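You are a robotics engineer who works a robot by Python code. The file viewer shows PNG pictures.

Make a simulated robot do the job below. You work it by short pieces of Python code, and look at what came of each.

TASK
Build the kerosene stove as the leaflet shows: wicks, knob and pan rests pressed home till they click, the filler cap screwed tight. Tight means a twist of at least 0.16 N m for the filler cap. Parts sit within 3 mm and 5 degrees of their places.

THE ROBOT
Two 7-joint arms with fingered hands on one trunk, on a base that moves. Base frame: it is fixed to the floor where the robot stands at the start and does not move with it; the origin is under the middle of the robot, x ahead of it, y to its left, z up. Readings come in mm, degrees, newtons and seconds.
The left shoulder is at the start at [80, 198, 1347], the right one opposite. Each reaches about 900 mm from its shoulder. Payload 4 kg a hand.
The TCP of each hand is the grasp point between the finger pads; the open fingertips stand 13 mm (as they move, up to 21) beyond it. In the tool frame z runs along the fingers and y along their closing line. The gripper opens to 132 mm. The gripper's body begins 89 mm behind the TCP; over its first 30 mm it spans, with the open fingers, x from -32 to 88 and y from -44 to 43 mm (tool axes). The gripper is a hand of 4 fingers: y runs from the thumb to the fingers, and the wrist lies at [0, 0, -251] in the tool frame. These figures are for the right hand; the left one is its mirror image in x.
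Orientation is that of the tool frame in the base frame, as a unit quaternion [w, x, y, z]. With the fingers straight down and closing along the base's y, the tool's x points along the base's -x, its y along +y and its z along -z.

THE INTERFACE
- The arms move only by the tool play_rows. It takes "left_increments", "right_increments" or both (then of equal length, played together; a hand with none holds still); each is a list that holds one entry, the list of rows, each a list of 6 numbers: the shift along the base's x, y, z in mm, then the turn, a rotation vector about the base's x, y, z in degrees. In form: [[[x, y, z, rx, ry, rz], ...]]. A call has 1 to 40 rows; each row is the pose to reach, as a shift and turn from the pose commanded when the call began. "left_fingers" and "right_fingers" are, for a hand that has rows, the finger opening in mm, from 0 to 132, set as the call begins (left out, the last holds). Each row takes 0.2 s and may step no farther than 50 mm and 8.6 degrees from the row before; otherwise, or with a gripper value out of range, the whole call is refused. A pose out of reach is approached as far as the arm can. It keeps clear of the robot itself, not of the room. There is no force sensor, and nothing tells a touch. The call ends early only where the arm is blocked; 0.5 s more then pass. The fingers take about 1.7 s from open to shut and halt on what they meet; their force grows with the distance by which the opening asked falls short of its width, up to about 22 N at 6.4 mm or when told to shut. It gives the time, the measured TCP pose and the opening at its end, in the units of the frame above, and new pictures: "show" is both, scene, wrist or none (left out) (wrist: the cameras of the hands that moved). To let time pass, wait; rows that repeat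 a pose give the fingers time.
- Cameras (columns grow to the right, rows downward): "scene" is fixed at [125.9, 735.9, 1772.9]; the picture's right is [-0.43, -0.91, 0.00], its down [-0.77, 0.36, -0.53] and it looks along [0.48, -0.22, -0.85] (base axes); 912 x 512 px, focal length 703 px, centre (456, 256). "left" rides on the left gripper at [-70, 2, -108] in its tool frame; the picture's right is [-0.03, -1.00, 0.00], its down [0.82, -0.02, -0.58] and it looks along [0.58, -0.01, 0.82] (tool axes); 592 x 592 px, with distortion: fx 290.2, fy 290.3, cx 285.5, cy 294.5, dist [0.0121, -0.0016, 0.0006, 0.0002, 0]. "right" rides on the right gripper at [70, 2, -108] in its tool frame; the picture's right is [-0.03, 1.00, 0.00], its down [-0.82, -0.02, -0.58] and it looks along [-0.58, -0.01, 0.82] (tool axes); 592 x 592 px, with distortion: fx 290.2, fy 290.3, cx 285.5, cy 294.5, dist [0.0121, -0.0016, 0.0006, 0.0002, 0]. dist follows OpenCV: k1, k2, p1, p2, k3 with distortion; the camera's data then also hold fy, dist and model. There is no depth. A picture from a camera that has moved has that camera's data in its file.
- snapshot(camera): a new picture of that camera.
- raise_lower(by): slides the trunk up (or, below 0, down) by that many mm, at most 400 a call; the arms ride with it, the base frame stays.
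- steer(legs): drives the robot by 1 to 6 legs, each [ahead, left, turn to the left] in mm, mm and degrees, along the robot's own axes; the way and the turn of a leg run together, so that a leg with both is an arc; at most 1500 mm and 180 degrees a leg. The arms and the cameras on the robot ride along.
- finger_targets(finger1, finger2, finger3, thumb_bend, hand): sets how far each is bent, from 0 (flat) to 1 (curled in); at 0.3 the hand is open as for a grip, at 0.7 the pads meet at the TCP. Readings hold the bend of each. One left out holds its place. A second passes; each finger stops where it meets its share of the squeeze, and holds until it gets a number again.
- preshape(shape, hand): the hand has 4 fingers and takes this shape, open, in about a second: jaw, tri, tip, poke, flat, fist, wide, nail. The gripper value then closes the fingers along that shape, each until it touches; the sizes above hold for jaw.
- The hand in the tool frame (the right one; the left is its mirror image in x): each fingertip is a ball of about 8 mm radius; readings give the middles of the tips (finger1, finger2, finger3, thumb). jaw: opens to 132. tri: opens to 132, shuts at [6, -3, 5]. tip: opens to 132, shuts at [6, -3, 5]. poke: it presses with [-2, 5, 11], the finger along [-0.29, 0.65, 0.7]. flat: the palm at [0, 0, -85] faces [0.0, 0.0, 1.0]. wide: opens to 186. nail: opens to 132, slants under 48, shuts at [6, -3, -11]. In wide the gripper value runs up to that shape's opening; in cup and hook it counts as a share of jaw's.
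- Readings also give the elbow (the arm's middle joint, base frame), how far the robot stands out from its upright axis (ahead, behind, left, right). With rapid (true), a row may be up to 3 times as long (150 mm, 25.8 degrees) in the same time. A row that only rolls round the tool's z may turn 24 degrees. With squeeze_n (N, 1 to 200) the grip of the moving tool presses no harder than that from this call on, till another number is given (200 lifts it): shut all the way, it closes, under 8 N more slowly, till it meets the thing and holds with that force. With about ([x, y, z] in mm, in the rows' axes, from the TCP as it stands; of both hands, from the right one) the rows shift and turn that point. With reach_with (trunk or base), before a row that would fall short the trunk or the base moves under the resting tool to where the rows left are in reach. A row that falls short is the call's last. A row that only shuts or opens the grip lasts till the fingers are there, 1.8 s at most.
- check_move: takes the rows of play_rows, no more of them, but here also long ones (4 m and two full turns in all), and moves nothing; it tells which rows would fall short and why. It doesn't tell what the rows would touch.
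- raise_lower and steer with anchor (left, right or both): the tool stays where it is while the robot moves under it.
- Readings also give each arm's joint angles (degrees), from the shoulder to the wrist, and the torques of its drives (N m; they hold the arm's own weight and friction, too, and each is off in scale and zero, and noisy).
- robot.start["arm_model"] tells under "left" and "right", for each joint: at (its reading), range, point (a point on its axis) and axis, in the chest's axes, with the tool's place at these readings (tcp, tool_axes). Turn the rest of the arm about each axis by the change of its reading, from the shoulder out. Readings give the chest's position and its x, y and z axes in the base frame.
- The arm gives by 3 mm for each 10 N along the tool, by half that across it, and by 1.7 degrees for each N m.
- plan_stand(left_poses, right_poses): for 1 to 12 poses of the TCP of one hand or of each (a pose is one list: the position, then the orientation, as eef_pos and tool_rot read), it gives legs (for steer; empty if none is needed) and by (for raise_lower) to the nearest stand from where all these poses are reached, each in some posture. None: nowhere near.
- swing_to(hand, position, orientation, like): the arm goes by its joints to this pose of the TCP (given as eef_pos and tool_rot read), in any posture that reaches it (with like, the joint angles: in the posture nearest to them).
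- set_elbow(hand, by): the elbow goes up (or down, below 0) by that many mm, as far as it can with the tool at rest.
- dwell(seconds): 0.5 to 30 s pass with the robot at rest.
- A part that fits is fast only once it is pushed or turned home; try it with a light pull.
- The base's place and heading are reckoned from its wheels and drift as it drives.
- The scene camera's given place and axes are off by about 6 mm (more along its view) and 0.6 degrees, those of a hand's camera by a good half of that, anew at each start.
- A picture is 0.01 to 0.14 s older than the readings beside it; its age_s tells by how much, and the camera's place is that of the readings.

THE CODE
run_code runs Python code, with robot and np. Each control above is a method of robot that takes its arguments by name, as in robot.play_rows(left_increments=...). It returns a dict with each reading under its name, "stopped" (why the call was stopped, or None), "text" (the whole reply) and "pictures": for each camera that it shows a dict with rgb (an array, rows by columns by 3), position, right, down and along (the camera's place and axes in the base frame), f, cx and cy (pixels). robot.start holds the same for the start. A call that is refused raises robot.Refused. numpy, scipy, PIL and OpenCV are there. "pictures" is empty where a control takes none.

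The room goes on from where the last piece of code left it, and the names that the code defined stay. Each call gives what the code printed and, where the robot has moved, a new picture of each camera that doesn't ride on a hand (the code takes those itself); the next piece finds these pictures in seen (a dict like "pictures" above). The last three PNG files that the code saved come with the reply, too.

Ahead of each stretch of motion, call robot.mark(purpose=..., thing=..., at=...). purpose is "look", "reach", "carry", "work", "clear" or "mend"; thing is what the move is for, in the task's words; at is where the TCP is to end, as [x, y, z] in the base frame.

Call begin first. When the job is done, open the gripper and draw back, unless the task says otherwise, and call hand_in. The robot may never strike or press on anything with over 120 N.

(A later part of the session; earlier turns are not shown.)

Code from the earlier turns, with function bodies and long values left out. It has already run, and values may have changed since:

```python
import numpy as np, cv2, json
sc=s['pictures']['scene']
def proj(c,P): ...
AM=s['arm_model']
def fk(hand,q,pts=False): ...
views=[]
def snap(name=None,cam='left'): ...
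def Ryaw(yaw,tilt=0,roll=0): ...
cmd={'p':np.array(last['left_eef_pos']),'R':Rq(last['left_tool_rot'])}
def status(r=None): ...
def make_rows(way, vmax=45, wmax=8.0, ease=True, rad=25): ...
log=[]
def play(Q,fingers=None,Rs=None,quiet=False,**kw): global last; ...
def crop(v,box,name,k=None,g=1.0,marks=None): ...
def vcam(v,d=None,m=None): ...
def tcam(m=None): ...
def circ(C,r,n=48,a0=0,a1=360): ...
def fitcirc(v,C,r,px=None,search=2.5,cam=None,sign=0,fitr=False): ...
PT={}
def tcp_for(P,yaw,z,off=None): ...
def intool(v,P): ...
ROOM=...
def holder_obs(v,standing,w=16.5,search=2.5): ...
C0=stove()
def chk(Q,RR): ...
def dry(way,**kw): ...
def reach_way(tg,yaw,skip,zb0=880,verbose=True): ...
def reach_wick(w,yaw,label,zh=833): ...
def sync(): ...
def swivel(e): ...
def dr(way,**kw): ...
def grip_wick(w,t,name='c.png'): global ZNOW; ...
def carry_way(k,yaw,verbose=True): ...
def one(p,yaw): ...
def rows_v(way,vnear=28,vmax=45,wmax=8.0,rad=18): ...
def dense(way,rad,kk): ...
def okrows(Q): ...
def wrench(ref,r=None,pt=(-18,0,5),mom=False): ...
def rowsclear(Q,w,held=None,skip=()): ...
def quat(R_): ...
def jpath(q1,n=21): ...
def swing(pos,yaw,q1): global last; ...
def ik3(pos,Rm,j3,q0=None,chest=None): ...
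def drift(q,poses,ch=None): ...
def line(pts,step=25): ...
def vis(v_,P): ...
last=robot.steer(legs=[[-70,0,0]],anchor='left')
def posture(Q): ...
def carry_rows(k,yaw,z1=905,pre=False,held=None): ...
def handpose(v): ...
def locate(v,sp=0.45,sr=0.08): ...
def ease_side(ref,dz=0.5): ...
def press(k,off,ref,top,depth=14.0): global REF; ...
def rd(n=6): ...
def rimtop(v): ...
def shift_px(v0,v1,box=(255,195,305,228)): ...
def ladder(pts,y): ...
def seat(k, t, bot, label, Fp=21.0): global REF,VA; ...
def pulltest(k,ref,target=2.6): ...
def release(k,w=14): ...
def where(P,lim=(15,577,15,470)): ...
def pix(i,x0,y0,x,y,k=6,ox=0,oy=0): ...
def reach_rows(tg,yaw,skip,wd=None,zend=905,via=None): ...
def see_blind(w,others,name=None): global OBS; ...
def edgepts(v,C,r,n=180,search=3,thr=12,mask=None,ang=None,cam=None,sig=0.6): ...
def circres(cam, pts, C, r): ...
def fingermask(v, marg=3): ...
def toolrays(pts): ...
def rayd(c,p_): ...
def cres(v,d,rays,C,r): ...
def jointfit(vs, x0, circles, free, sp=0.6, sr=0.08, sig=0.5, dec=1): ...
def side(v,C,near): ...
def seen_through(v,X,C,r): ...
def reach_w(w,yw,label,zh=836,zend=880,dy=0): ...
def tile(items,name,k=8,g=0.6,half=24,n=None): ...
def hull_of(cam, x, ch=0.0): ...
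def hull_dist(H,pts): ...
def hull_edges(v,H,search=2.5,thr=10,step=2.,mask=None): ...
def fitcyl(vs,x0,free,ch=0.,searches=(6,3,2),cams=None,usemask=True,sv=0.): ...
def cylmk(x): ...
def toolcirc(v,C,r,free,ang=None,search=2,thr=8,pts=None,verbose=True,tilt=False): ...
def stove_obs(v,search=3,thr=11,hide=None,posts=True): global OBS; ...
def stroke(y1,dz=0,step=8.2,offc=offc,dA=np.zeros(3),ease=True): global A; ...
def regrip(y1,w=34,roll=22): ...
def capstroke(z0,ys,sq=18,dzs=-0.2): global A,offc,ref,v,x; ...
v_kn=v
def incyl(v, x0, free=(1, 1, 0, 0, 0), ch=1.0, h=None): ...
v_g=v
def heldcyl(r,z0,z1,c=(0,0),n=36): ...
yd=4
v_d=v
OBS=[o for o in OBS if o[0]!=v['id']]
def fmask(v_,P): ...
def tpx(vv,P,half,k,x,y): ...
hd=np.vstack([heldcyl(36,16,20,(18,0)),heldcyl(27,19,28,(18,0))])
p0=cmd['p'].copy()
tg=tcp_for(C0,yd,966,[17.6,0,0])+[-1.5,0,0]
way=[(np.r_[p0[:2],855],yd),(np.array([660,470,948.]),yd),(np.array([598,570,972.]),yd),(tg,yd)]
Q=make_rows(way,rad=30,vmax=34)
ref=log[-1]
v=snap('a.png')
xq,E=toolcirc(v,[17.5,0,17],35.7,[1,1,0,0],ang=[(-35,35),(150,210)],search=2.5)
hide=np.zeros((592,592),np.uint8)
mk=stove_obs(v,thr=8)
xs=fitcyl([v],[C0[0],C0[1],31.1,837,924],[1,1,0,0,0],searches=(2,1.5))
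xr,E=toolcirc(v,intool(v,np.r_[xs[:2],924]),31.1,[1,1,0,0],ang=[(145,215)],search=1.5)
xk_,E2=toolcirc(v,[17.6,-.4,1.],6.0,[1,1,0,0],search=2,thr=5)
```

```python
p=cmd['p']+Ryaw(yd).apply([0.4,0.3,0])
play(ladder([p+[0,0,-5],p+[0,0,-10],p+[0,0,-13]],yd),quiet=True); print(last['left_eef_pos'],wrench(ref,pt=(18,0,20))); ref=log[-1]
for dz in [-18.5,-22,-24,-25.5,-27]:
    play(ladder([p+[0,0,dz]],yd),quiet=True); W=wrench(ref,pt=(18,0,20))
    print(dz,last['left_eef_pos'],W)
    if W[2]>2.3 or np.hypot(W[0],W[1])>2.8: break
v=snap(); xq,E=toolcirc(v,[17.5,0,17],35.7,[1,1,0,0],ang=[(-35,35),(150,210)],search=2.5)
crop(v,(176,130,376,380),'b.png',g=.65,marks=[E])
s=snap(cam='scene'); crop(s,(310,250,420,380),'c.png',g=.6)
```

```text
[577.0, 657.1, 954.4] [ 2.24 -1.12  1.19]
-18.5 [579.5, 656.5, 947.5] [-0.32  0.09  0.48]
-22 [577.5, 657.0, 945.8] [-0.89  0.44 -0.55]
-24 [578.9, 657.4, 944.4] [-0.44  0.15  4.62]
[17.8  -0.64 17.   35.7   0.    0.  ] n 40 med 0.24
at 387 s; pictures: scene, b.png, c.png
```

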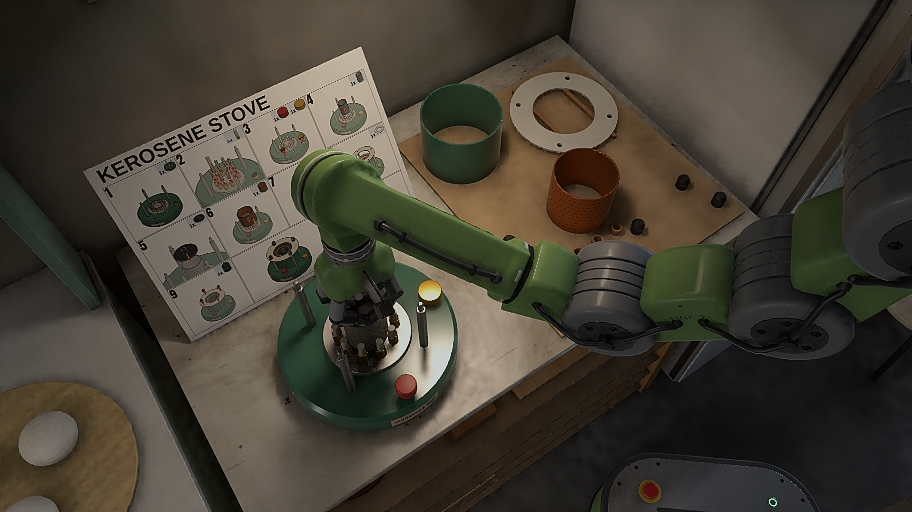

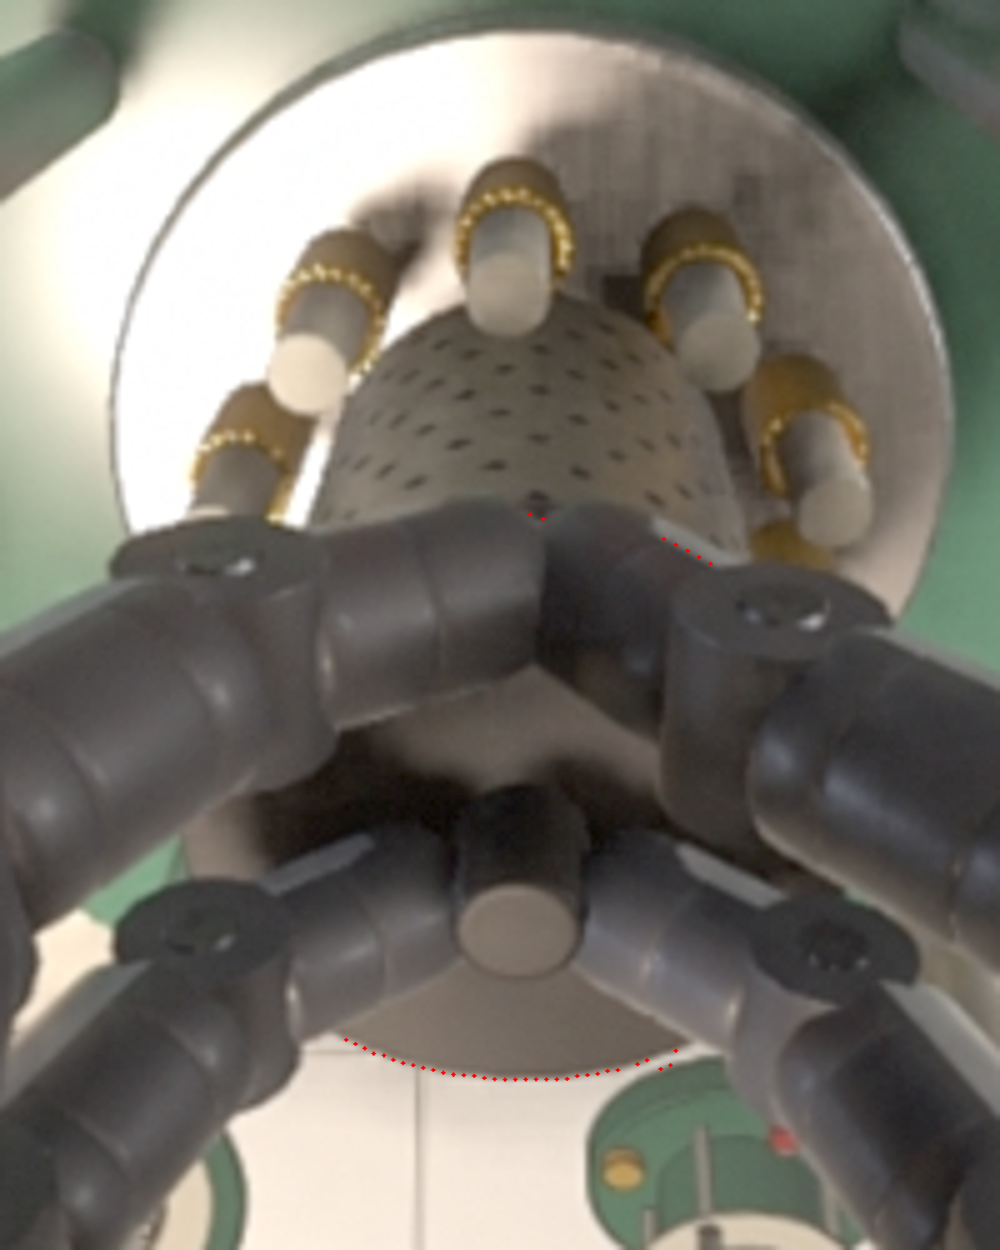

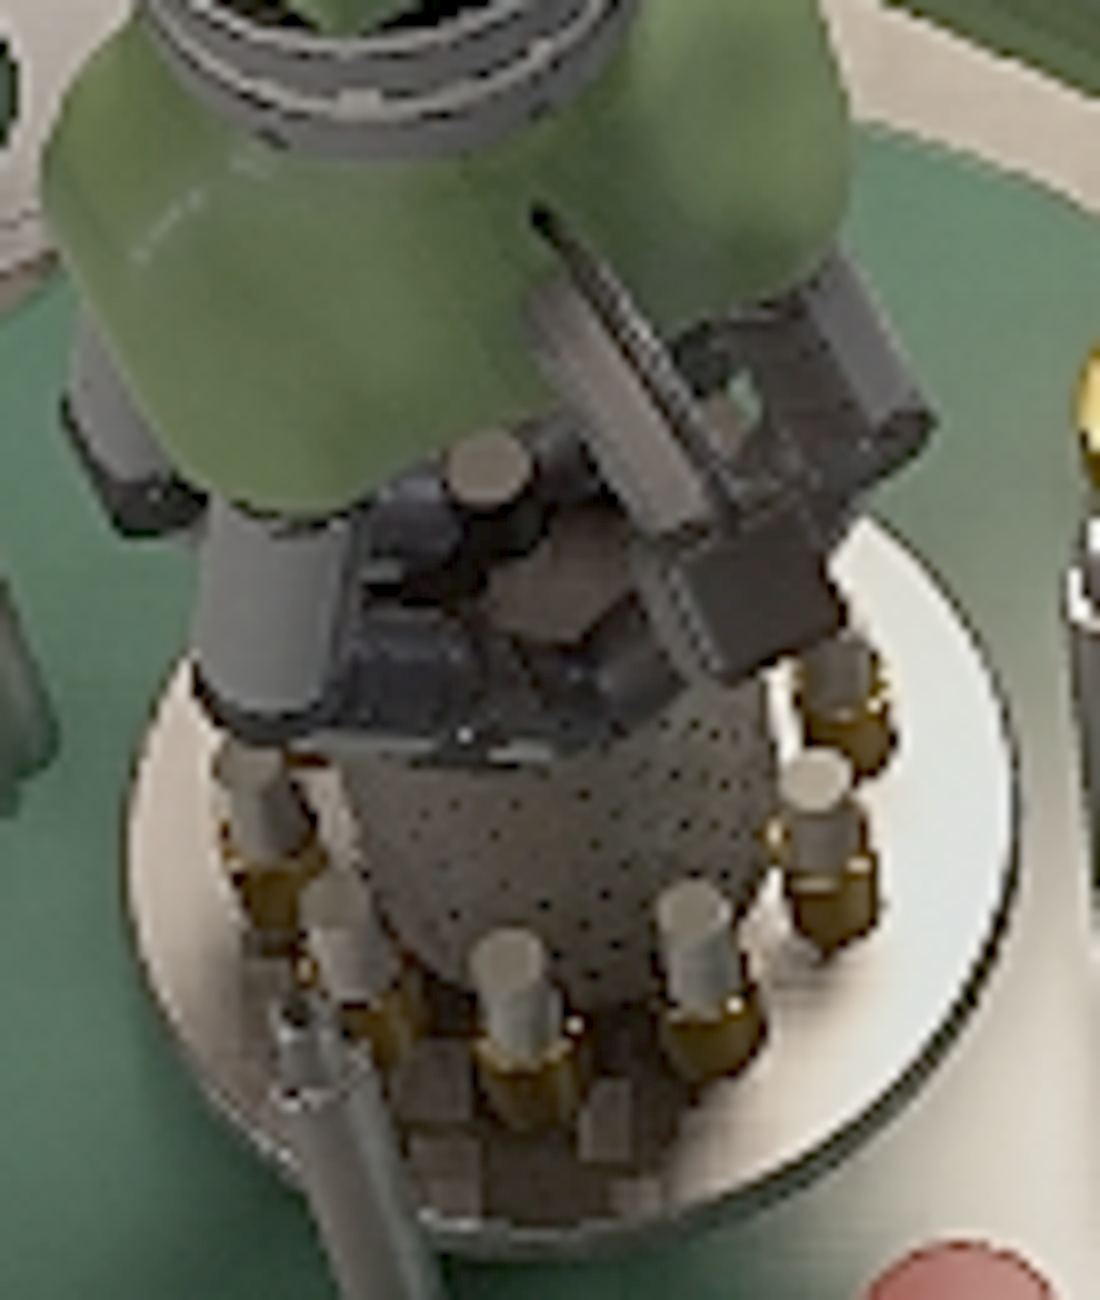

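```python
robot.mark(purpose='clear',thing='the flame spreader',at=list(map(float,cmd['p']+[0,0,30])))
play(ladder([cmd['p']+[0,0,1.3]],yd),quiet=True)
play(ladder([cmd['p']],yd),fingers=28,quiet=True); v=snap(); v_d5=v
xq,E=toolcirc(v,[17.5,0,17.5],35.7,[1,1,0,0],ang=[(-35,35),(150,210)],search=2.5)
ROOM['sleeve']=(C0,36,927.5); ROOM['dknob']=(C0,6.5,943.5)
ob,mk=holder_obs(v_g,[],76,3); OBS=[o for o in OBS if o[0]!=v_g['id']]+ob
for n_ in ('rest2',):
    c,rr,P,scv=fitcirc(v_g,PT[n_],6.8,search=4); print(scv)
locate(v_g)
c,rr,P,scv=fitcirc(v_d,PT['rest0'],6.8,search=4); OBS.append((v_d['id'],'rest0',c,.5)); locate(v_d)
vs=[v_g,v_kn,v_d,views[80],views[90]]
xo=fitcyl(vs,[682.3,244,54.5,786.4,881],[1,1,1,0,1])
tile([(vv,np.r_[xo[:2],835],cylmk(xo)) for vv in vs+[sc]],'a.png',k=2,g=.7,half=150)
```

```text
[17.94 -0.12 17.5  35.7   0.    0.  ] n 51 med 0.43
4.626605158457642
locate [-0.28 -0.46  0.05  0.    0.02  0.1 ] [('h8', [0.2, -0.3]), ('h9', [-0.4, 0.3])] pose-cmd [ 135.28 -552.04  -45.51]
locate [-1.66 -0.21 -0.15 -0.    0.01  0.01] [('rest0', [-0.1, -0.5])] pose-cmd [ 134.95 -278.15 -101.53]
[682.31 243.15  52.84 786.4  880.88] n [96, 91, 56, 70, 245] med [0.76, 0.76, 0.65, 0.27, 0.46]
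at 389 s; pictures: scene, a.png
```

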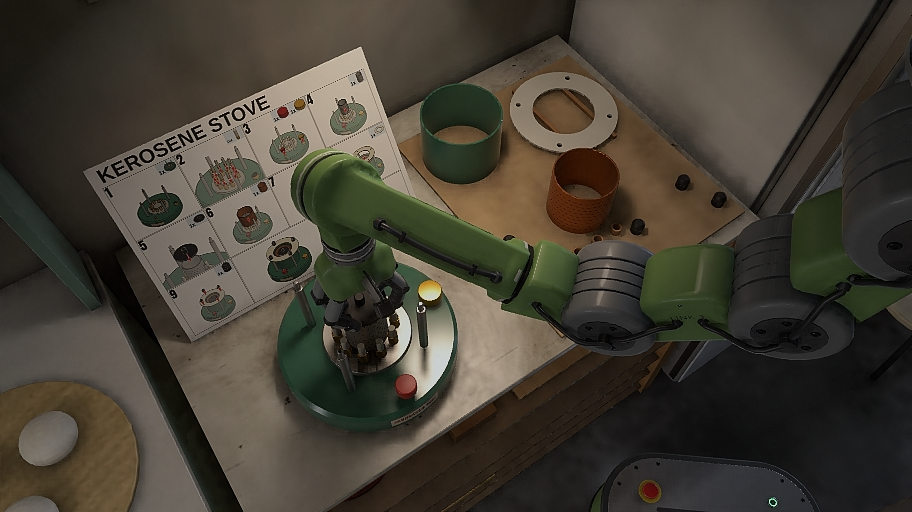

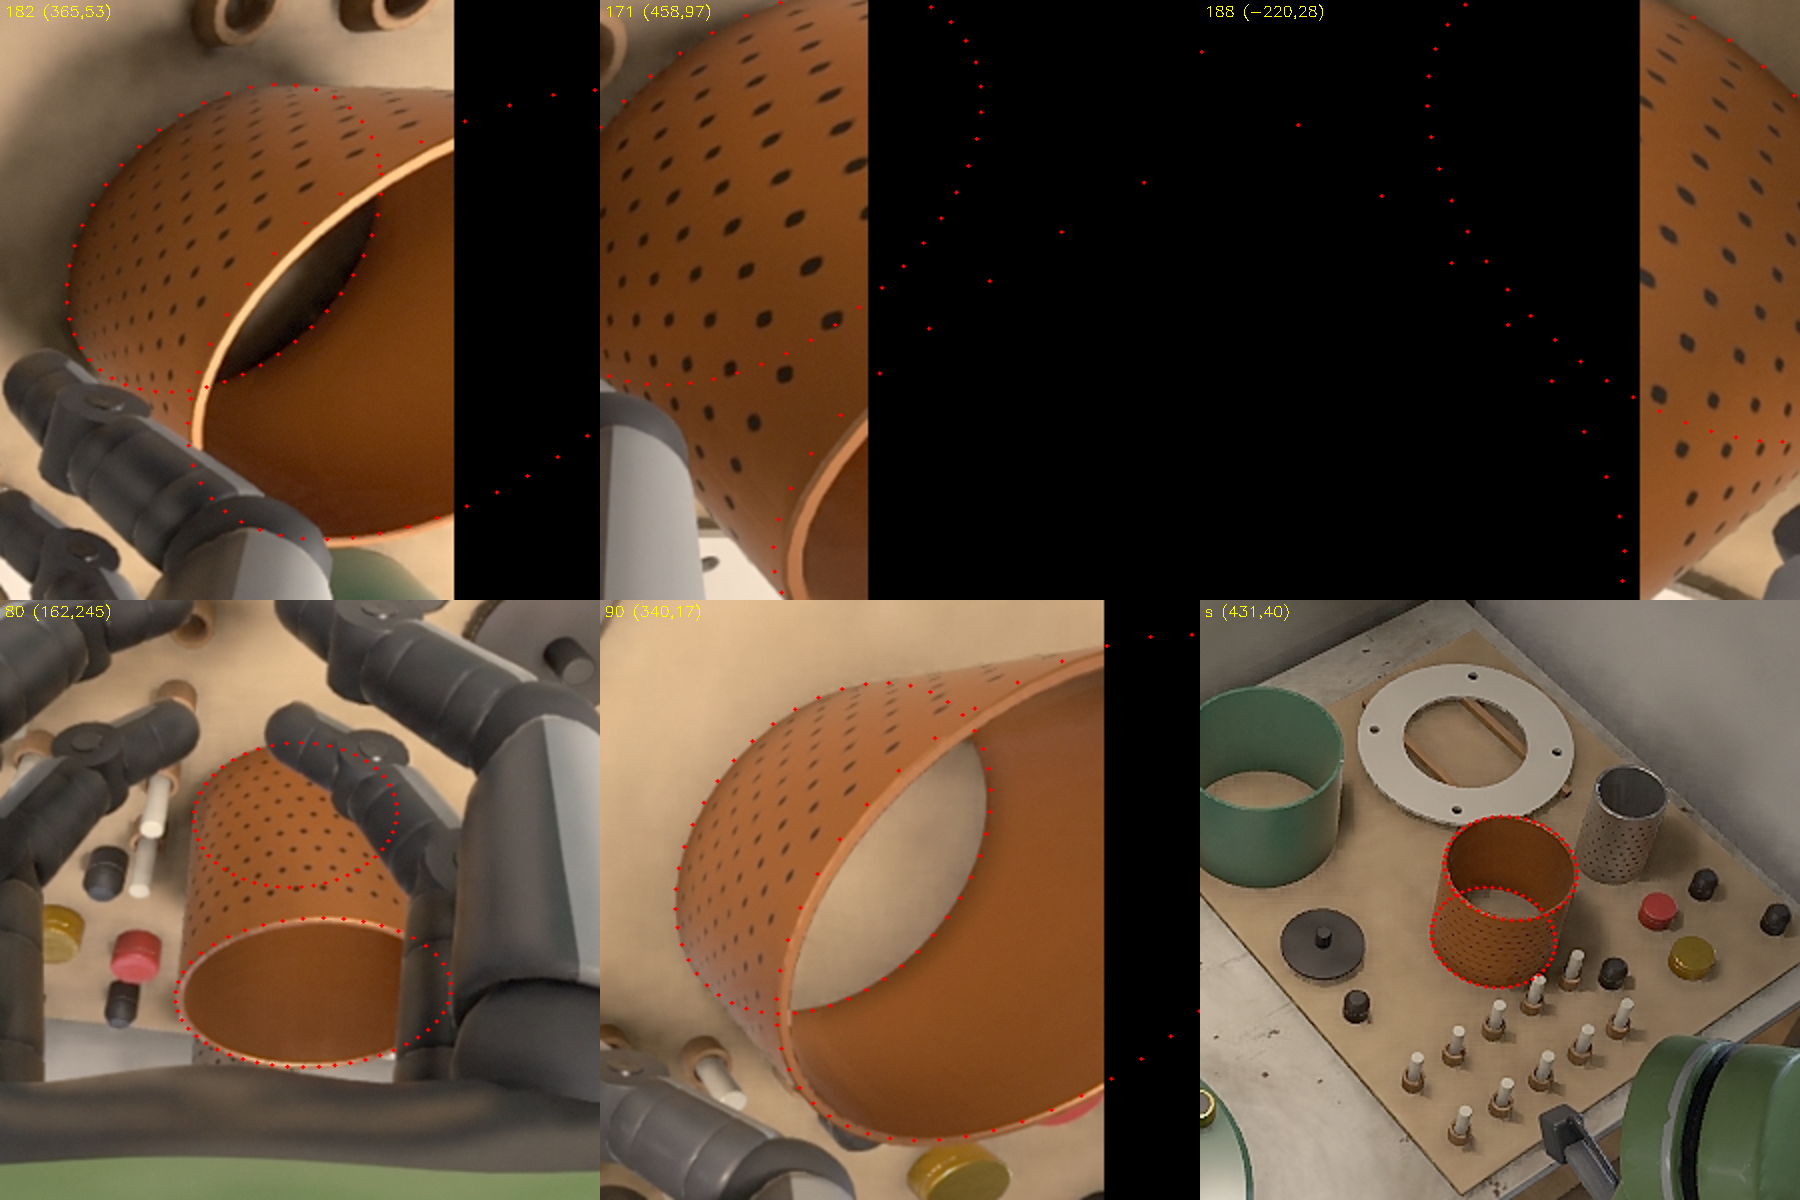

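```python
m=AM['left']; Pm=np.array(m['point']); print(np.round(Pm,1)); print(np.linalg.norm(Pm[3]-Pm[1]),np.linalg.norm(Pm[5]-Pm[3]),np.linalg.norm(np.array(m['tcp'])-Pm[5]))
print(last['text'][-420:])
```

```text
[[  78.   197.3  100.3]
 [  78.2  197.3    0.3]
 [   3.1  107.6 -120.3]
 [ 101.   224.2 -199.8]
 [ 167.2  303.2 -185.5]
 [ 284.7  443.5  -87.8]
 [ 284.8  443.5 -157.8]]
203.18331624422316 307.2168289661229 251.30033824091842
ht_joint torques: [-1.28, 9.1, 11.76, 6.24, 0.06, -0.09, -0.12]
right_elbow: [138.1, -116.9, 1193.1]
left joints allow a turn about the tool's z of: [170.0, -190.0]
trunk travel left (down, up): [-790.0, 50.0]
robot x, y, heading: [93.3, 175.7, -30.4]
stands out: [514.0, 275.0, 729.0, 377.0]
chest position: [96.5, 175.4, 1381.3]
chest axes: [[0.8606, -0.5093, -0.0012], [0.5093, 0.8606, -0.001], [0.0015, 0.0002, 1.0]]
at 389 s; pictures: none, as the robot has not moved
```

```python
def sim(q,pts,dch=(0,0,0),step=30):
    ch=np.array(last['chest position'])+dch; L=line(pts,step); D=drift(q,L,ch); A=np.array(last['chest axes']).T
    err=max(np.linalg.norm(A@fk('left',d)[0]+ch-x[:3]) for d,x in zip(D,L)); z=(D[:,0]>5)&(D[:,0]<52)
    print('   err %.1f j2zone %.0f j2max %.0f j3 %.0f..%.0f j4 %.0f..%.0f j5 max %.0f j6 max %.0f j7 %.0f..%.0f end'%(err,np.where(z,D[:,1],99).min(),D[:,1].max(),D[:,2].min(),D[:,2].max(),D[:,3].min(),D[:,3].max(),D[:,4].max(),D[:,5].max(),D[:,6].min(),D[:,6].max()),D[-1].round(0)); return D[-1]
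q0=last['left_joint angles']; c0=np.r_[cmd['p'],4]
q1=sim(q0,[c0,[578,658,975,4],[640,480,960,4],[682,243,915,4],[682,243,872,4]])
for via in ([[720,400,1048,4],[690,560,1048,4]],[[760,330,990,4],[740,480,1030,4],[680,590,1048,4]]):
    q2=sim(q1,[[682,243,921,4],[700,260,960,4]]+via+[[596,659,1048,4]],(0,0,49))
    q3=sim(q2,[[596,659,1048,4],[596,659,922,4]],(0,0,49))
fw=np.array([np.cos(np.radians(-30.4)),np.sin(np.radians(-30.4)),0])
for d in (0,70):
  for dz in (49,0,-60,-120):
    print(d,dz); sim(q3,[[596,659,980,4],[760,480,960,4],[882,372,920,4],[882,372,878,4]],fw*d+[0,0,dz]); sim(q3,[[596,659,980,4],[760,380,960,4],[820,170,850,4],[820,170,803,4]],fw*d+[0,0,dz])
```

```text
err 0.1 j2zone -4 j2max 10 j3 10..43 j4 65..87 j5 max 129 j6 max 159 j7 -18..51 end [ 22.  10.  10.  87. 129. 136.  51.]
   err 0.1 j2zone 10 j2max 18 j3 14..40 j4 63..85 j5 max 121 j6 max 168 j7 -22..41 end [ 77.  14.  40.  63. 111. 158. -22.]
   err 0.1 j2zone 99 j2max 20 j3 12..30 j4 68..70 j5 max 135 j6 max 151 j7 -15..3 end [ 77.  20.  12.  69. 135. 126.   3.]
   err 0.1 j2zone 12 j2max 24 j3 13..38 j4 64..85 j5 max 123 j6 max 159 j7 -23..41 end [ 77.  14.  38.  64. 110. 159. -23.]
   err 0.1 j2zone 99 j2max 21 j3 10..28 j4 70..72 j5 max 135 j6 max 152 j7 -16..2 end [ 77.  21.  10.  70. 135. 127.   2.]
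0 49
   err 62.9 j2zone -275 j2max 68 j3 -14..695 j4 -365..74 j5 max 165 j6 max 142 j7 -5..72 end [  37. -275.  695. -365.  165.   63.   72.]
   err 47.8 j2zone 19 j2max 53 j3 -12..18 j4 34..79 j5 max 155 j6 max 145 j7 -6..84 end [ 17.  42.  -3.  36. 155.  88.  84.]
0 0
   err 280.3 j2zone 33 j2max 87 j3 -105..26 j4 -15..156 j5 max 162 j6 max 159 j7 -18..70 end [  37.   72. -105.  156.  130.  150.   38.]
   err 109.9 j2zone 7 j2max 55 j3 -13..72 j4 0..80 j5 max 152 j6 max 162 j7 -20..80 end [ 17.   7.  72.   0. 152.  94.  80.]
0 -60
   err 17.6 j2zone 34 j2max 76 j3 -15..59 j4 12..75 j5 max 92 j6 max 269 j7 -65..-25 end [ 37.  76. -13.  12.  27. 269. -65.]
   err 22.2 j2zone 10 j2max 51 j3 -8..65 j4 42..68 j5 max 92 j6 max 257 j7 -40..-19 end [ 17.  51.  -8.  42.  32. 257. -40.]
0 -120
   err 53.0 j2zone 22 j2max 61 j3 3..99 j4 28..37 j5 max 141 j6 max 160 j7 -21..49 end [ 37.  61.   3.  30. 141. 116.  49.]
   err 51.4 j2zone 5 j2max 41 j3 12..101 j4 26..48 j5 max 140 j6 max 159 j7 -19..68 end [ 17.  41.  12.  43. 140. 118.  68.]
70 49
   err 0.4 j2zone 29 j2max 54 j3 -11..19 j4 34..79 j5 max 153 j6 max 145 j7 -15..56 end [ 41.  54. -11.  34. 153.  92.  56.]
   err 0.2 j2zone 13 j2max 41 j3 -12..21 j4 45..86 j5 max 154 j6 max 149 j7 -16..80 end [ 19.  41. -12.  45. 154.  88.  80.]
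70 0
   err 1.8 j2zone 31 j2max 49 j3 -10..30 j4 51..80 j5 max 145 j6 max 162 j7 -30..48 end [ 41.  49. -10.  51. 145. 110.  48.]
   err 2.2 j2zone 12 j2max 38 j3 -15..33 j4 63..93 j5 max 147 j6 max 170 j7 -32..72 end [ 19.  38. -15.  63. 147. 105.  72.]
70 -60
   err 26.9 j2zone 27 j2max 46 j3 -4..70 j4 51..70 j5 max 92 j6 max 233 j7 -52..-30 end [ 41.  46.  -4.  59.  45. 233. -52.]
   err 32.4 j2zone -1 j2max 25 j3 10..75 j4 49..70 j5 max 92 j6 max 240 j7 -47..-21 end [ 19.  25.  10.  61.  41. 240. -34.]
70 -120
   err 49.9 j2zone 16 j2max 35 j3 30..103 j4 26..40 j5 max 131 j6 max 157 j7 -26..35 end [ 41.  35.  30.  40. 131. 133.  35.]
   err 49.0 j2zone -6 j2max 18 j3 31..104 j4 25..55 j5 max 133 j6 max 160 j7 -24..58 end [ 19.  18.  31.  55. 133. 131.  58.]
at 389 s; pictures: none, as the robot has not moved
```

```python
OR=np.array([682.3,243.3]); ROOM['orange']=(np.r_[OR,0],53.2,882.5); yo=8; p0=cmd['p'].copy(); tg=np.r_[OR+[-1,0],912]
play(ladder([p0+[0,0,12],p0+[0,0,28]],yd),quiet=True); v_d6=snap()
way=[(np.array([596,600,978.]),yd),(np.array([660,480,965.]),yo),(np.r_[tg[:2]+[0,15],930],yo),(tg,yo)]
Q=make_rows(way,rad=30); print(len(Q),rowsclear(Q,[28,70,120]),okrows(Q),posture(Q))
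robot.mark(purpose='reach',thing='the orange outer sleeve',at=list(map(float,np.r_[tg[:2],872])))
play(Q,fingers=118); v=snap('a.png'); v_o=v
ob,mk=holder_obs(v,[],118,3); OBS=[o for o in OBS if o[0]!=v['id']]+ob; locate(v)
xo=fitcyl([v],[682.3,243.3,53,786.4,882],[1,1,1,0,1]); print(intool(v,np.r_[xo[:2],xo[4]]))
crop(v,(146,80,426,380),'b.png',g=.8,marks=mk+[proj(vcam(v),m) for m in cylmk(xo)])
```

```text
12 [(10.6, 'P2'), (12.0, 'P3'), (16.5, 'orange'), (18.0, 'dknob')] ok zone j1-3 [45. -0. 36.] | j4 min 66 j6 max 160 j7 -17..46 | end [ 22.   8.  17.  88. 119. 149.  46.]
t 392.7 stop None tcp [680.9, 243.1, 912.3] err [-0.4 -0.2  0.3] yaw 7.9 zax [0.11 0.12] w 117.4 bend [0.34, 0.35, 0.34, 0.34]
   tips [[-17.9, 66.9, 4.9], [17.7, 66.6, 4.9], [17.7, -67.6, 4.8], [-18.7, -67.0, 4.6]] j [22.2, 7.6, 17.7, 87.9, 119.2, 148.7, 45.6] tq [0.52, 15.14, 13.66, 6.33, -0.18, 0.13, 0.11] chest z 1381.6
locate [-0.21 -0.45 -0.49 -0.09 -0.01  0.07] [('h5', [-0.3, 0.0]), ('h6', [-0.1, -0.2]), ('h7', [0.2, -0.2]), ('h8', [0.3, 0.0]), ('h9', [-0.2, 0.3])] pose-cmd [ 1.38 -0.63  0.11]
[678.52 242.41  48.44 786.4  891.61] n [236] med [0.38]
[-4.19 -0.32 20.49]
at 393 s; pictures: scene, a.png, b.png
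```

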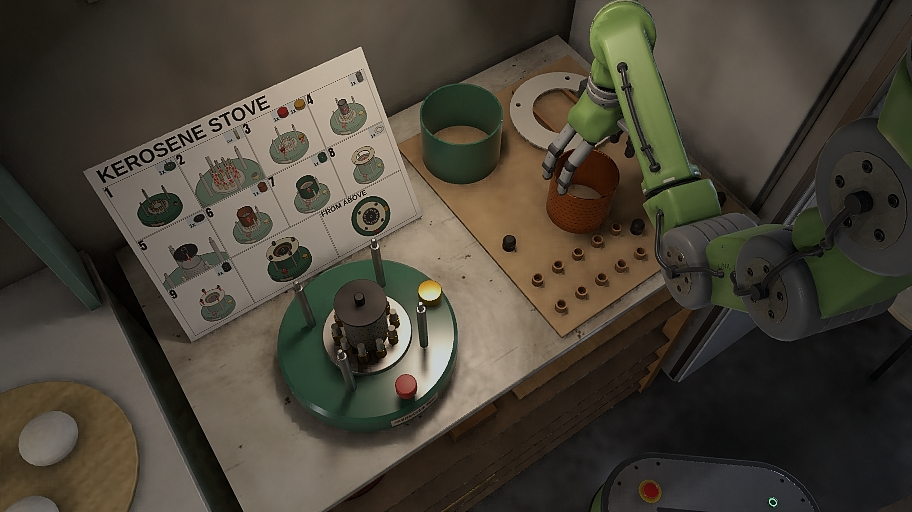

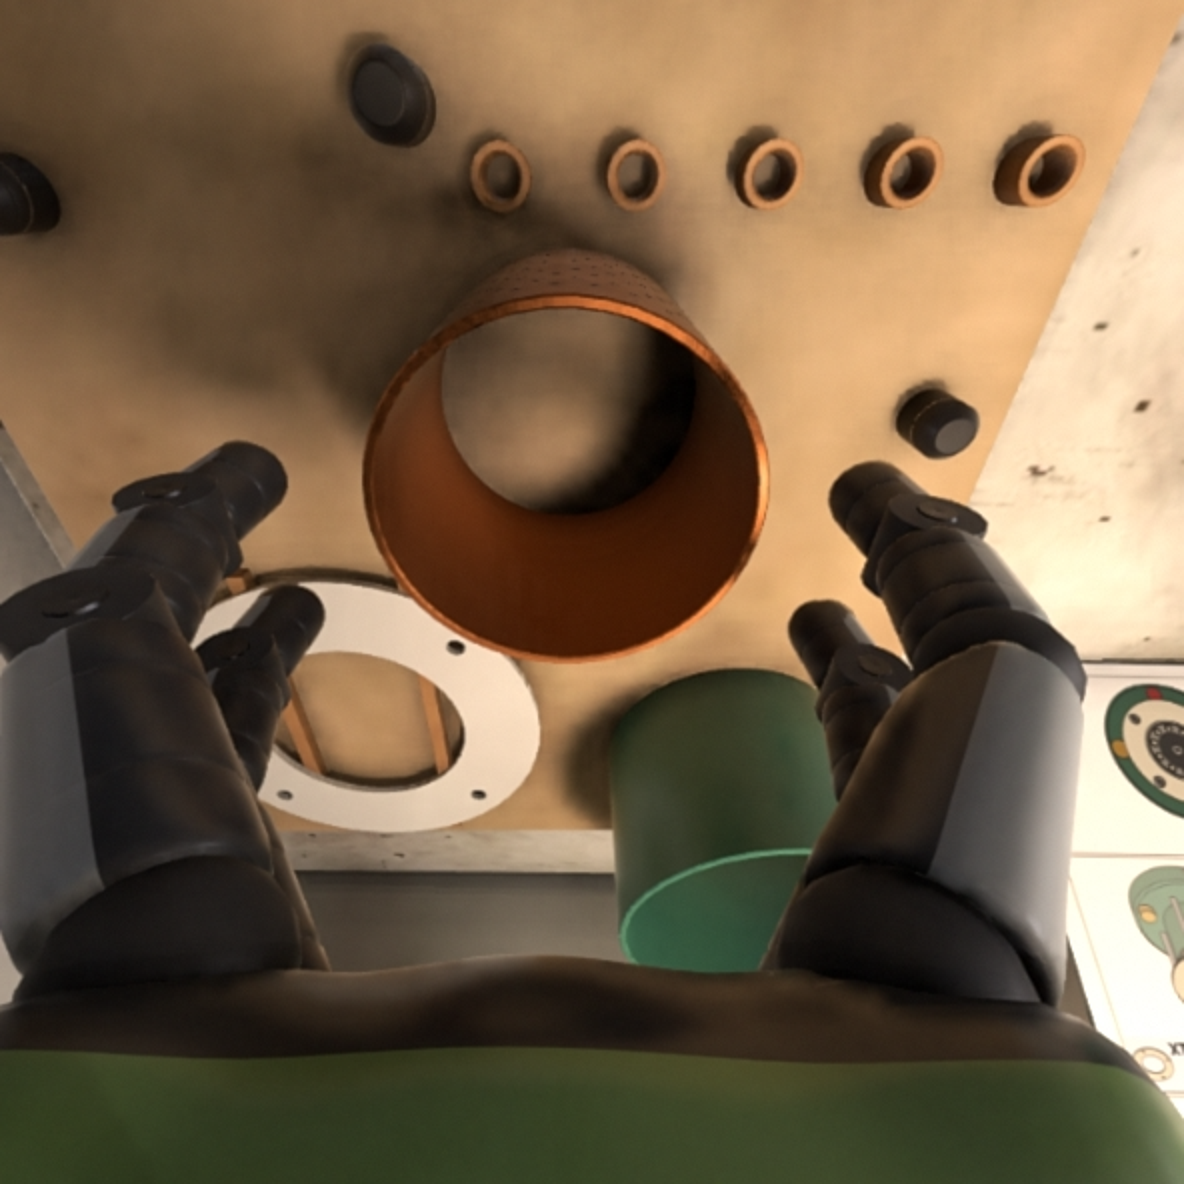

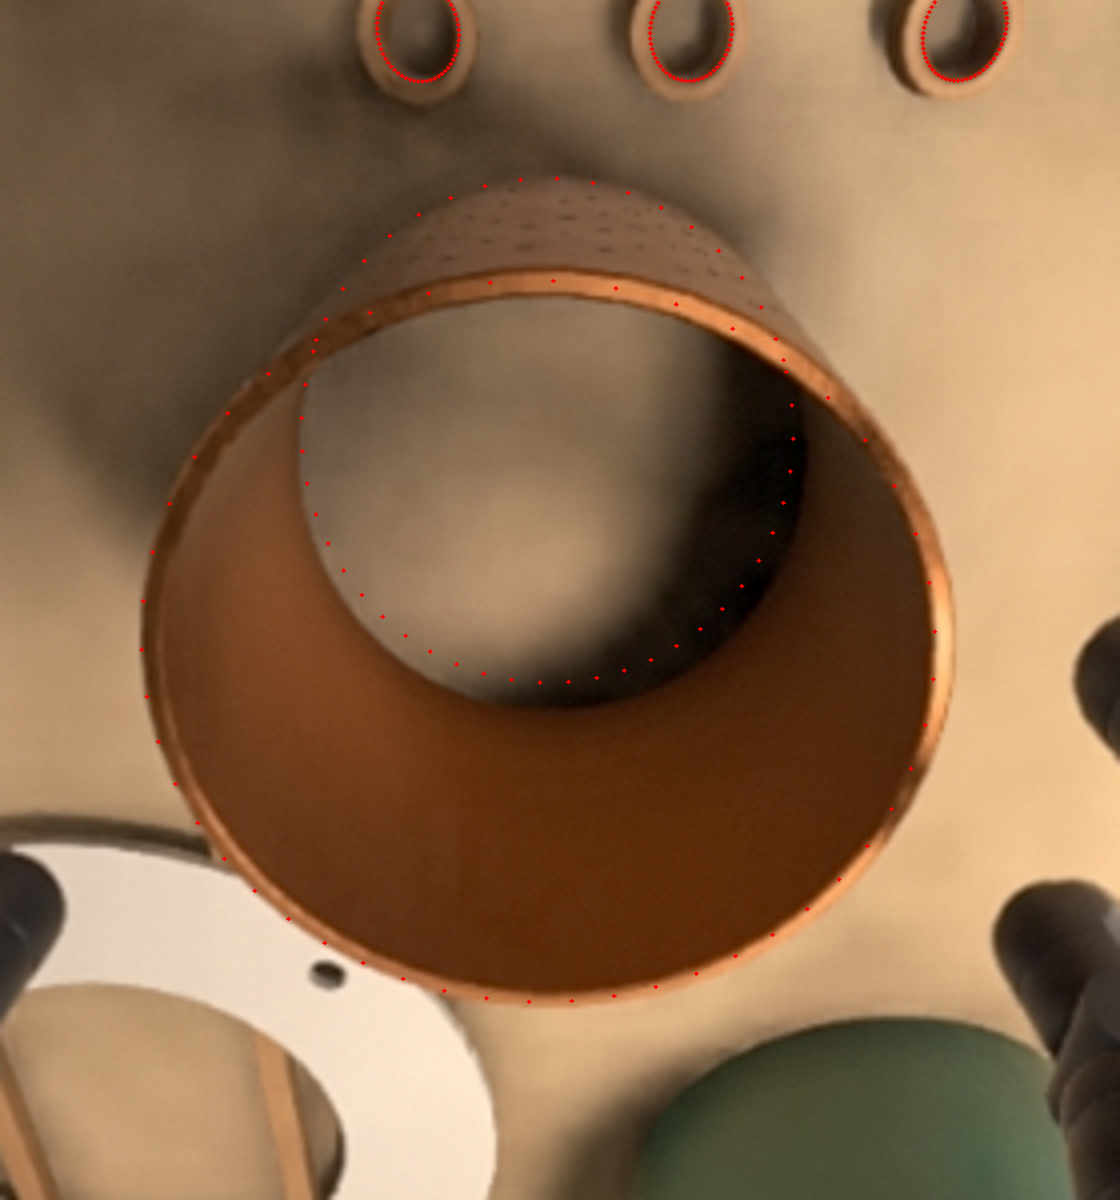

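```python
zb=intool(v,np.r_[OR,786.4])[2]
xb,Eb=toolcirc(v,[0,-.5,zb],50.5,[1,1,0,1],ang=[(-105,105)],search=3); xb,Eb=toolcirc(v,xb[:3],xb[3],[1,1,0,1],ang=[(-105,105)],search=2)
xi,Ei=toolcirc(v,[xb[0],xb[1],28.5],xb[3],[1,1,1,0],search=2); xi,Ei=toolcirc(v,xi[:3],xb[3],[1,1,1,0],search=1.3)
xo_,Eo=toolcirc(v,xi[:3],xb[3]+2.4,[0,0,0,1],search=1.3)
crop(v,(166,110,396,350),'b.png',g=.8,marks=[Eb,Ei,(Eo,(0,255,0))])
print('height',zb-xi[2])
```

```text
[  0.53  -1.6  125.71  50.61   0.     0.  ] n 98 med 0.10
[  0.52  -1.6  125.71  50.62   0.     0.  ] n 98 med 0.10
[ 0.65 -1.77 29.91 50.62  0.    0.  ] n 163 med 0.26
[ 0.73 -1.86 30.15 50.62  0.    0.  ] n 170 med 0.24
[ 0.73 -1.86 30.15 53.08  0.    0.  ] n 113 med 0.55
height 95.55648422604514
at 393 s; pictures: b.png
```

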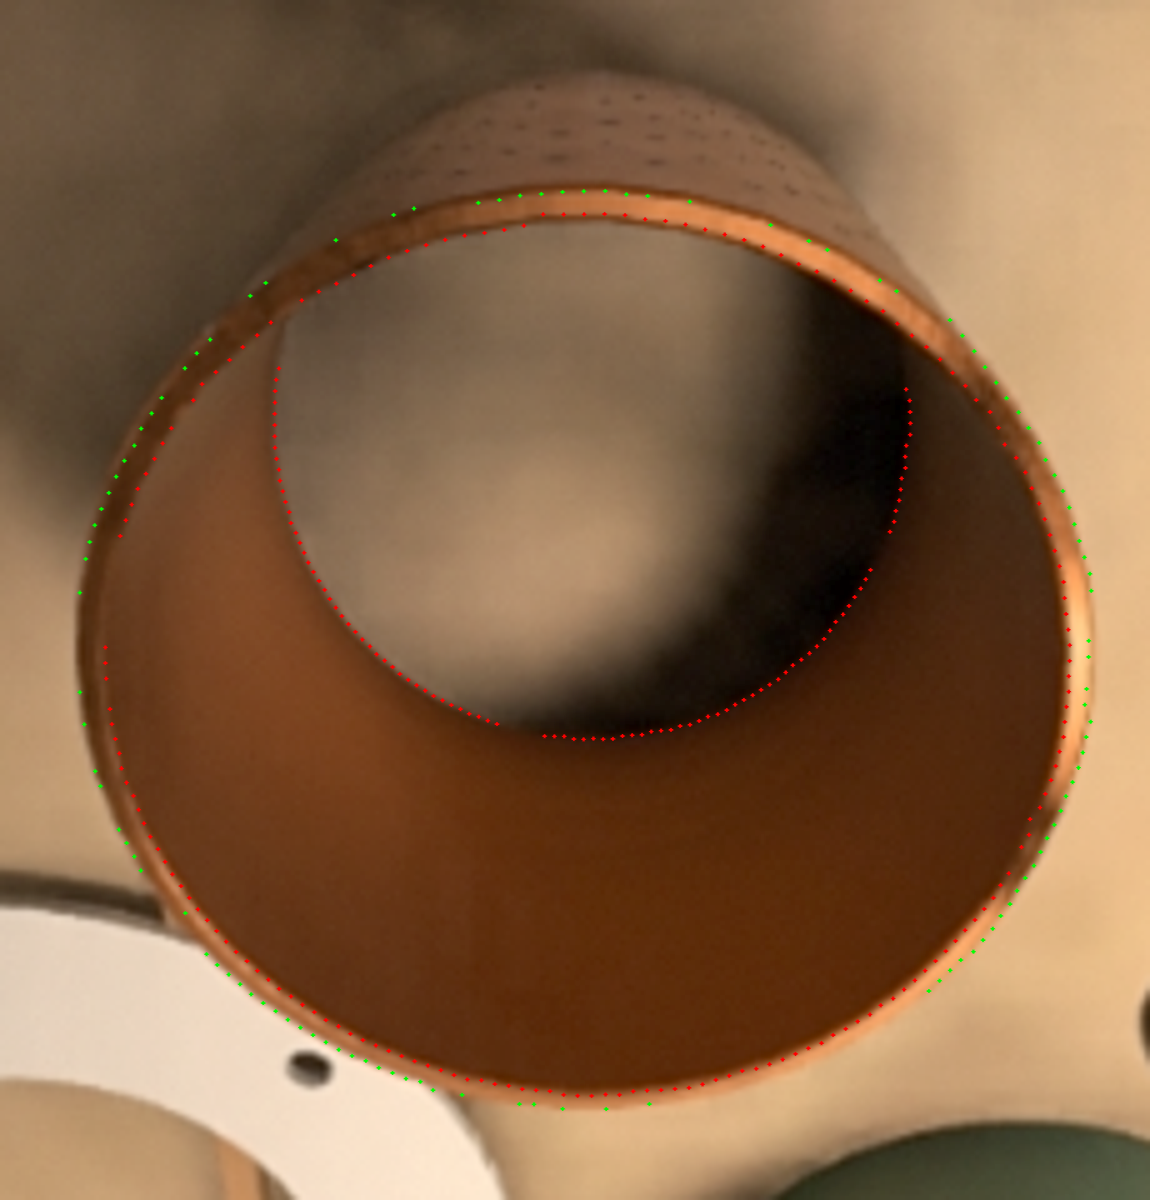

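```python
p=cmd['p']+Ryaw(yo).apply([0.5,-1.7,0])
play(ladder([p+[0,0,-14],p+[0,0,-32],p+[0,0,-42],p+[0,0,-45]],yo),fingers=112,quiet=True); ref=log[-1]
play(ladder([cmd['p']],yo),fingers=80,squeeze_n=15); print(wrench(ref,pt=(0,0,5)))
v=snap(); v_o2=v
def sleeve_in(v,rin,h,zt,c=(0,0),bang=[(-75,75)],name='b.png',box=(106,100,446,440),extra=[]):
    xi,Ei=toolcirc(v,[c[0],c[1],zt],rin,[1,1,1,0],search=3,verbose=False); xi,Ei=toolcirc(v,xi[:3],rin,[1,1,1,0],search=1.4)
    xb,Eb=toolcirc(v,[xi[0],xi[1],xi[2]+h],rin,[1,1,0,0],ang=bang,search=3.5,verbose=False); xb,Eb=toolcirc(v,xb[:3],rin,[1,1,0,0],ang=bang,search=1.5)
    crop(v,box,name,g=.8,marks=[Eb,Ei]+extra); return xi,xb
xi,xb=sleeve_in(v,50.6,95.6,-15.5)
```

```text
t 394.8 stop None tcp [681.3, 243.9, 867.1] err [-0.26 -1.15  0.1 ] yaw 7.9 zax [0.11 0.01] w 95.5 bend [0.42, 0.42, 0.41, 0.41]
   tips [[-17.4, 54.3, 4.5], [18.2, 53.5, 4.9], [18.9, -55.7, 5.0], [-18.9, -56.0, 5.7]] j [22.6, 9.5, 10.0, 86.7, 130.0, 134.5, 55.9] tq [1.09, 14.1, 13.02, 6.74, -0.12, 0.05, 0.08] chest z 1381.6
[ 0.29 -0.03  0.67]
[  0.15  -0.38 -16.23  50.6    0.     0.  ] n 102 med 0.20
[-0.18 -0.4  79.37 50.6   0.    0.  ] n 58 med 0.10
at 395 s; pictures: scene, b.png
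```

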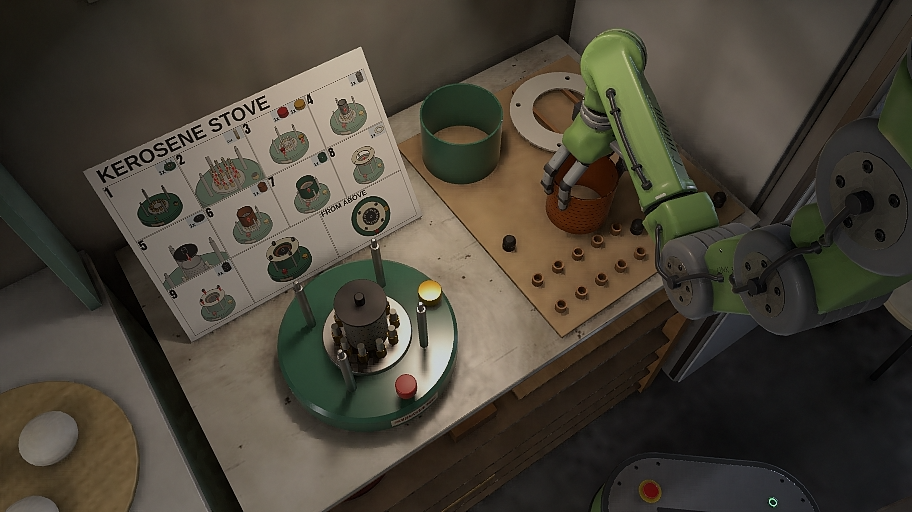

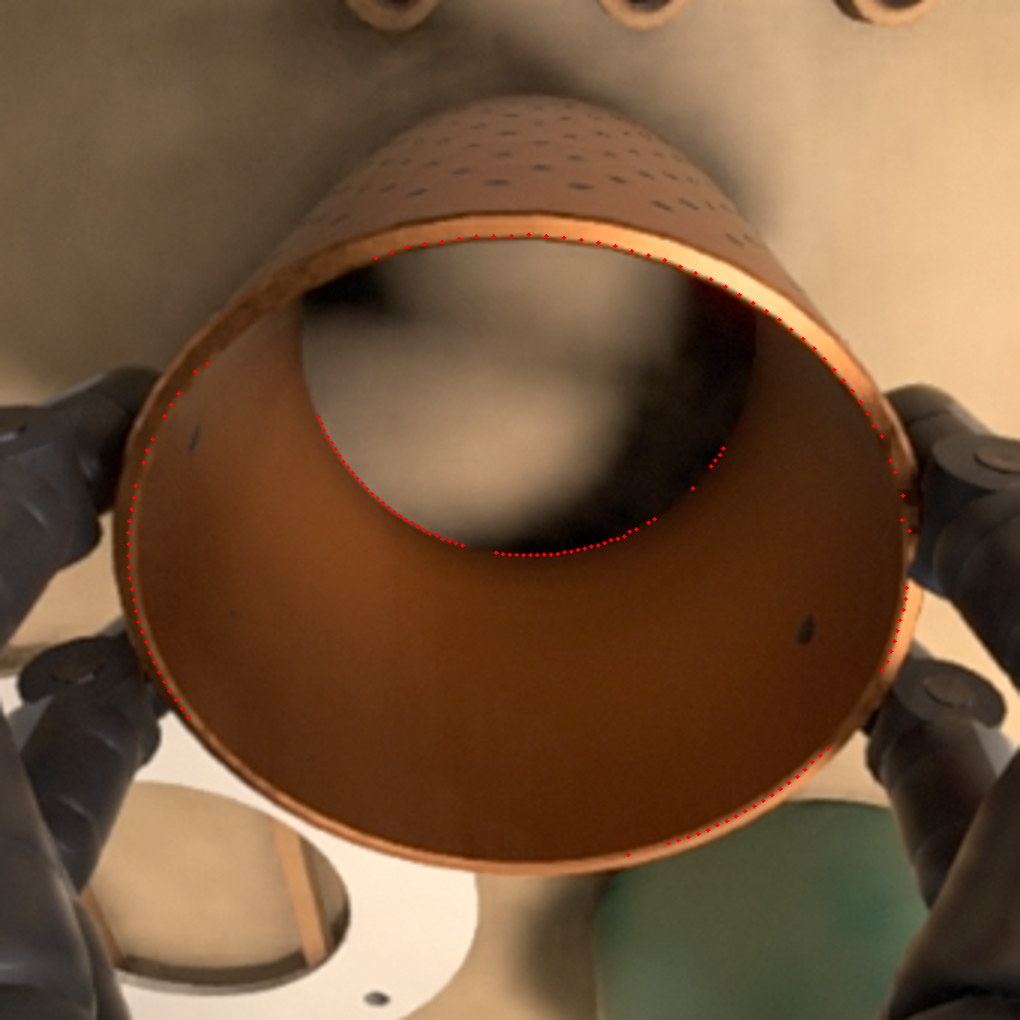

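```python
ROOM.pop('orange',None); ho=heldcyl(53.2,-16,80.5,n=60)
tg=np.r_[C0[:2]+[-1.3,.6],1044]
robot.mark(purpose='carry',thing='the orange outer sleeve',at=list(map(float,np.r_[tg[:2],917])))
z0=last['chest position'][2]; last=robot.raise_lower(by=48); log.append({k:v_ for k,v_ in last.items() if k not in('pictures','text')})
print(last['stopped'],last['chest position'],last['left_eef_pos'],last['trunk travel left (down, up)'] if 'trunk travel left (down, up)' in last else '')
cmd['p']=cmd['p']+[0,0,48]; status()
way=[(np.array([700,265,950.]),yo),(np.array([745,380,995.]),yo),(np.array([725,500,1036.]),yo),(np.array([670,595,1046.]),yo),(tg,yo)]
Q=make_rows(way,rad=35,vmax=36); print(len(Q),rowsclear(Q,[96],held=ho),okrows(Q),posture(Q))
```

```text
None [96.5, 174.0, 1428.1] [680.9, 244.6, 913.5] [-838.0, 2.0]
t 396.0 stop None tcp [680.9, 244.6, 913.5] err [-0.66 -0.45 -1.5 ] yaw 7.9 zax [0.11 0.12] w 95.1 bend [0.42, 0.42, 0.42, 0.42]
   tips [[-17.4, 53.7, 6.8], [17.7, 54.7, 6.2], [17.3, -55.4, 6.4], [-18.9, -56.0, 5.7]] j [22.6, 9.3, 10.4, 86.5, 130.0, 134.5, 55.9] tq [0.88, 14.78, 13.88, 7.36, -0.18, 0.17, 0.11] chest z 1428.1
16 [(7.0, 'P3'), (21.0, 'dknob'), (26.3, 'P1'), (26.9, 'P2')] ok zone j1-3 [24. 10. 12.] | j4 min 64 j6 max 158 j7 -18..53 | end [ 78.  14.  39.  64. 112. 158. -18.]
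at 396 s; pictures: scene
```

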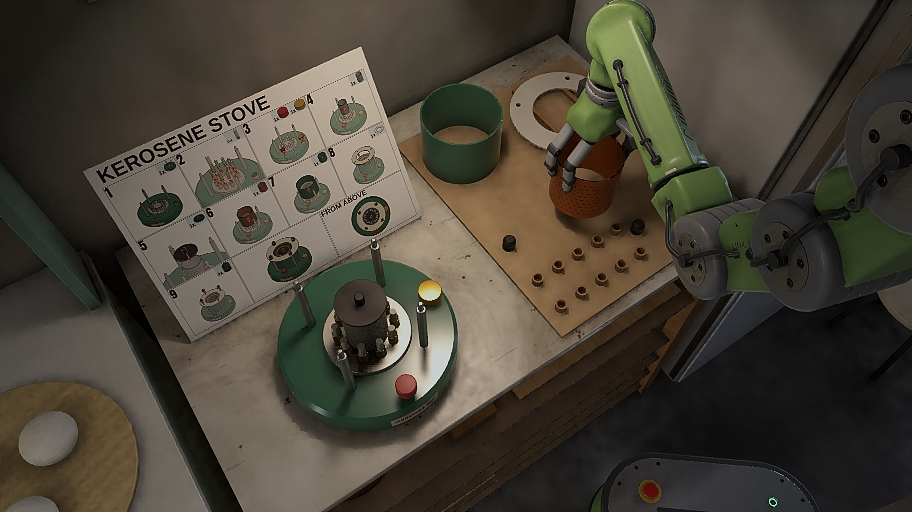

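```python
v=snap(); xi,xb=sleeve_in(v,50.6,95.6,-15); ho=heldcyl(53.2,-16,xb[2]+1.5,n=60)
tg[2]=1050
way=[(np.array([700,265,955.]),yo),(np.array([745,380,1005.]),yo),(np.array([728,490,1050.]),yo),(np.array([670,595,1056.]),yo),(np.array([620,640,1053.]),yo),(tg,yo)]
Q=make_rows(way,rad=35,vmax=34); pc=rowsclear(Q,[96],held=ho); ok=okrows(Q); print(len(Q),pc,ok,posture(Q))
if ok=='ok' and pc[0][0]>9:
    play(Q); ref=log[-1]; v=snap('a.png'); v_o3=v
    xi,xb=sleeve_in(v,50.6,95.6,xi[2])
```

```text
[  0.18  -0.06 -15.9   50.6    0.     0.  ] n 125 med 0.28
[-0.38 -0.16 79.7  50.6   0.    0.  ] n 75 med 0.10
17 [(16.7, 'P3'), (28.7, 'P1'), (28.9, 'dknob'), (29.5, 'P2')] ok zone j1-3 [24. 10. 12.] | j4 min 62 j6 max 161 j7 -18..53 | end [ 78.  13.  41.  62. 111. 158. -18.]
t 399.9 stop None tcp [595.5, 661.1, 1049.6] err [ 0.69  1.22 -0.4 ] yaw 7.9 zax [ 0.01 -0.11] w 94.5 bend [0.42, 0.42, 0.42, 0.42]
   tips [[-17.4, 53.7, 6.8], [18.8, 54.4, 5.9], [18.3, -55.2, 5.1], [-18.9, -56.0, 5.7]] j [77.8, 13.0, 42.1, 61.3, 111.7, 157.6, -17.6] tq [0.79, 20.02, 16.97, 6.47, -0.19, 0.02, 0.17] chest z 1428.2
[  0.84  -0.24 -16.4   50.6    0.     0.  ] n 158 med 0.46
[-1.18 -0.41 79.2  50.6   0.    0.  ] n 75 med 0.17
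at 400 s; pictures: scene, a.png, b.png
```

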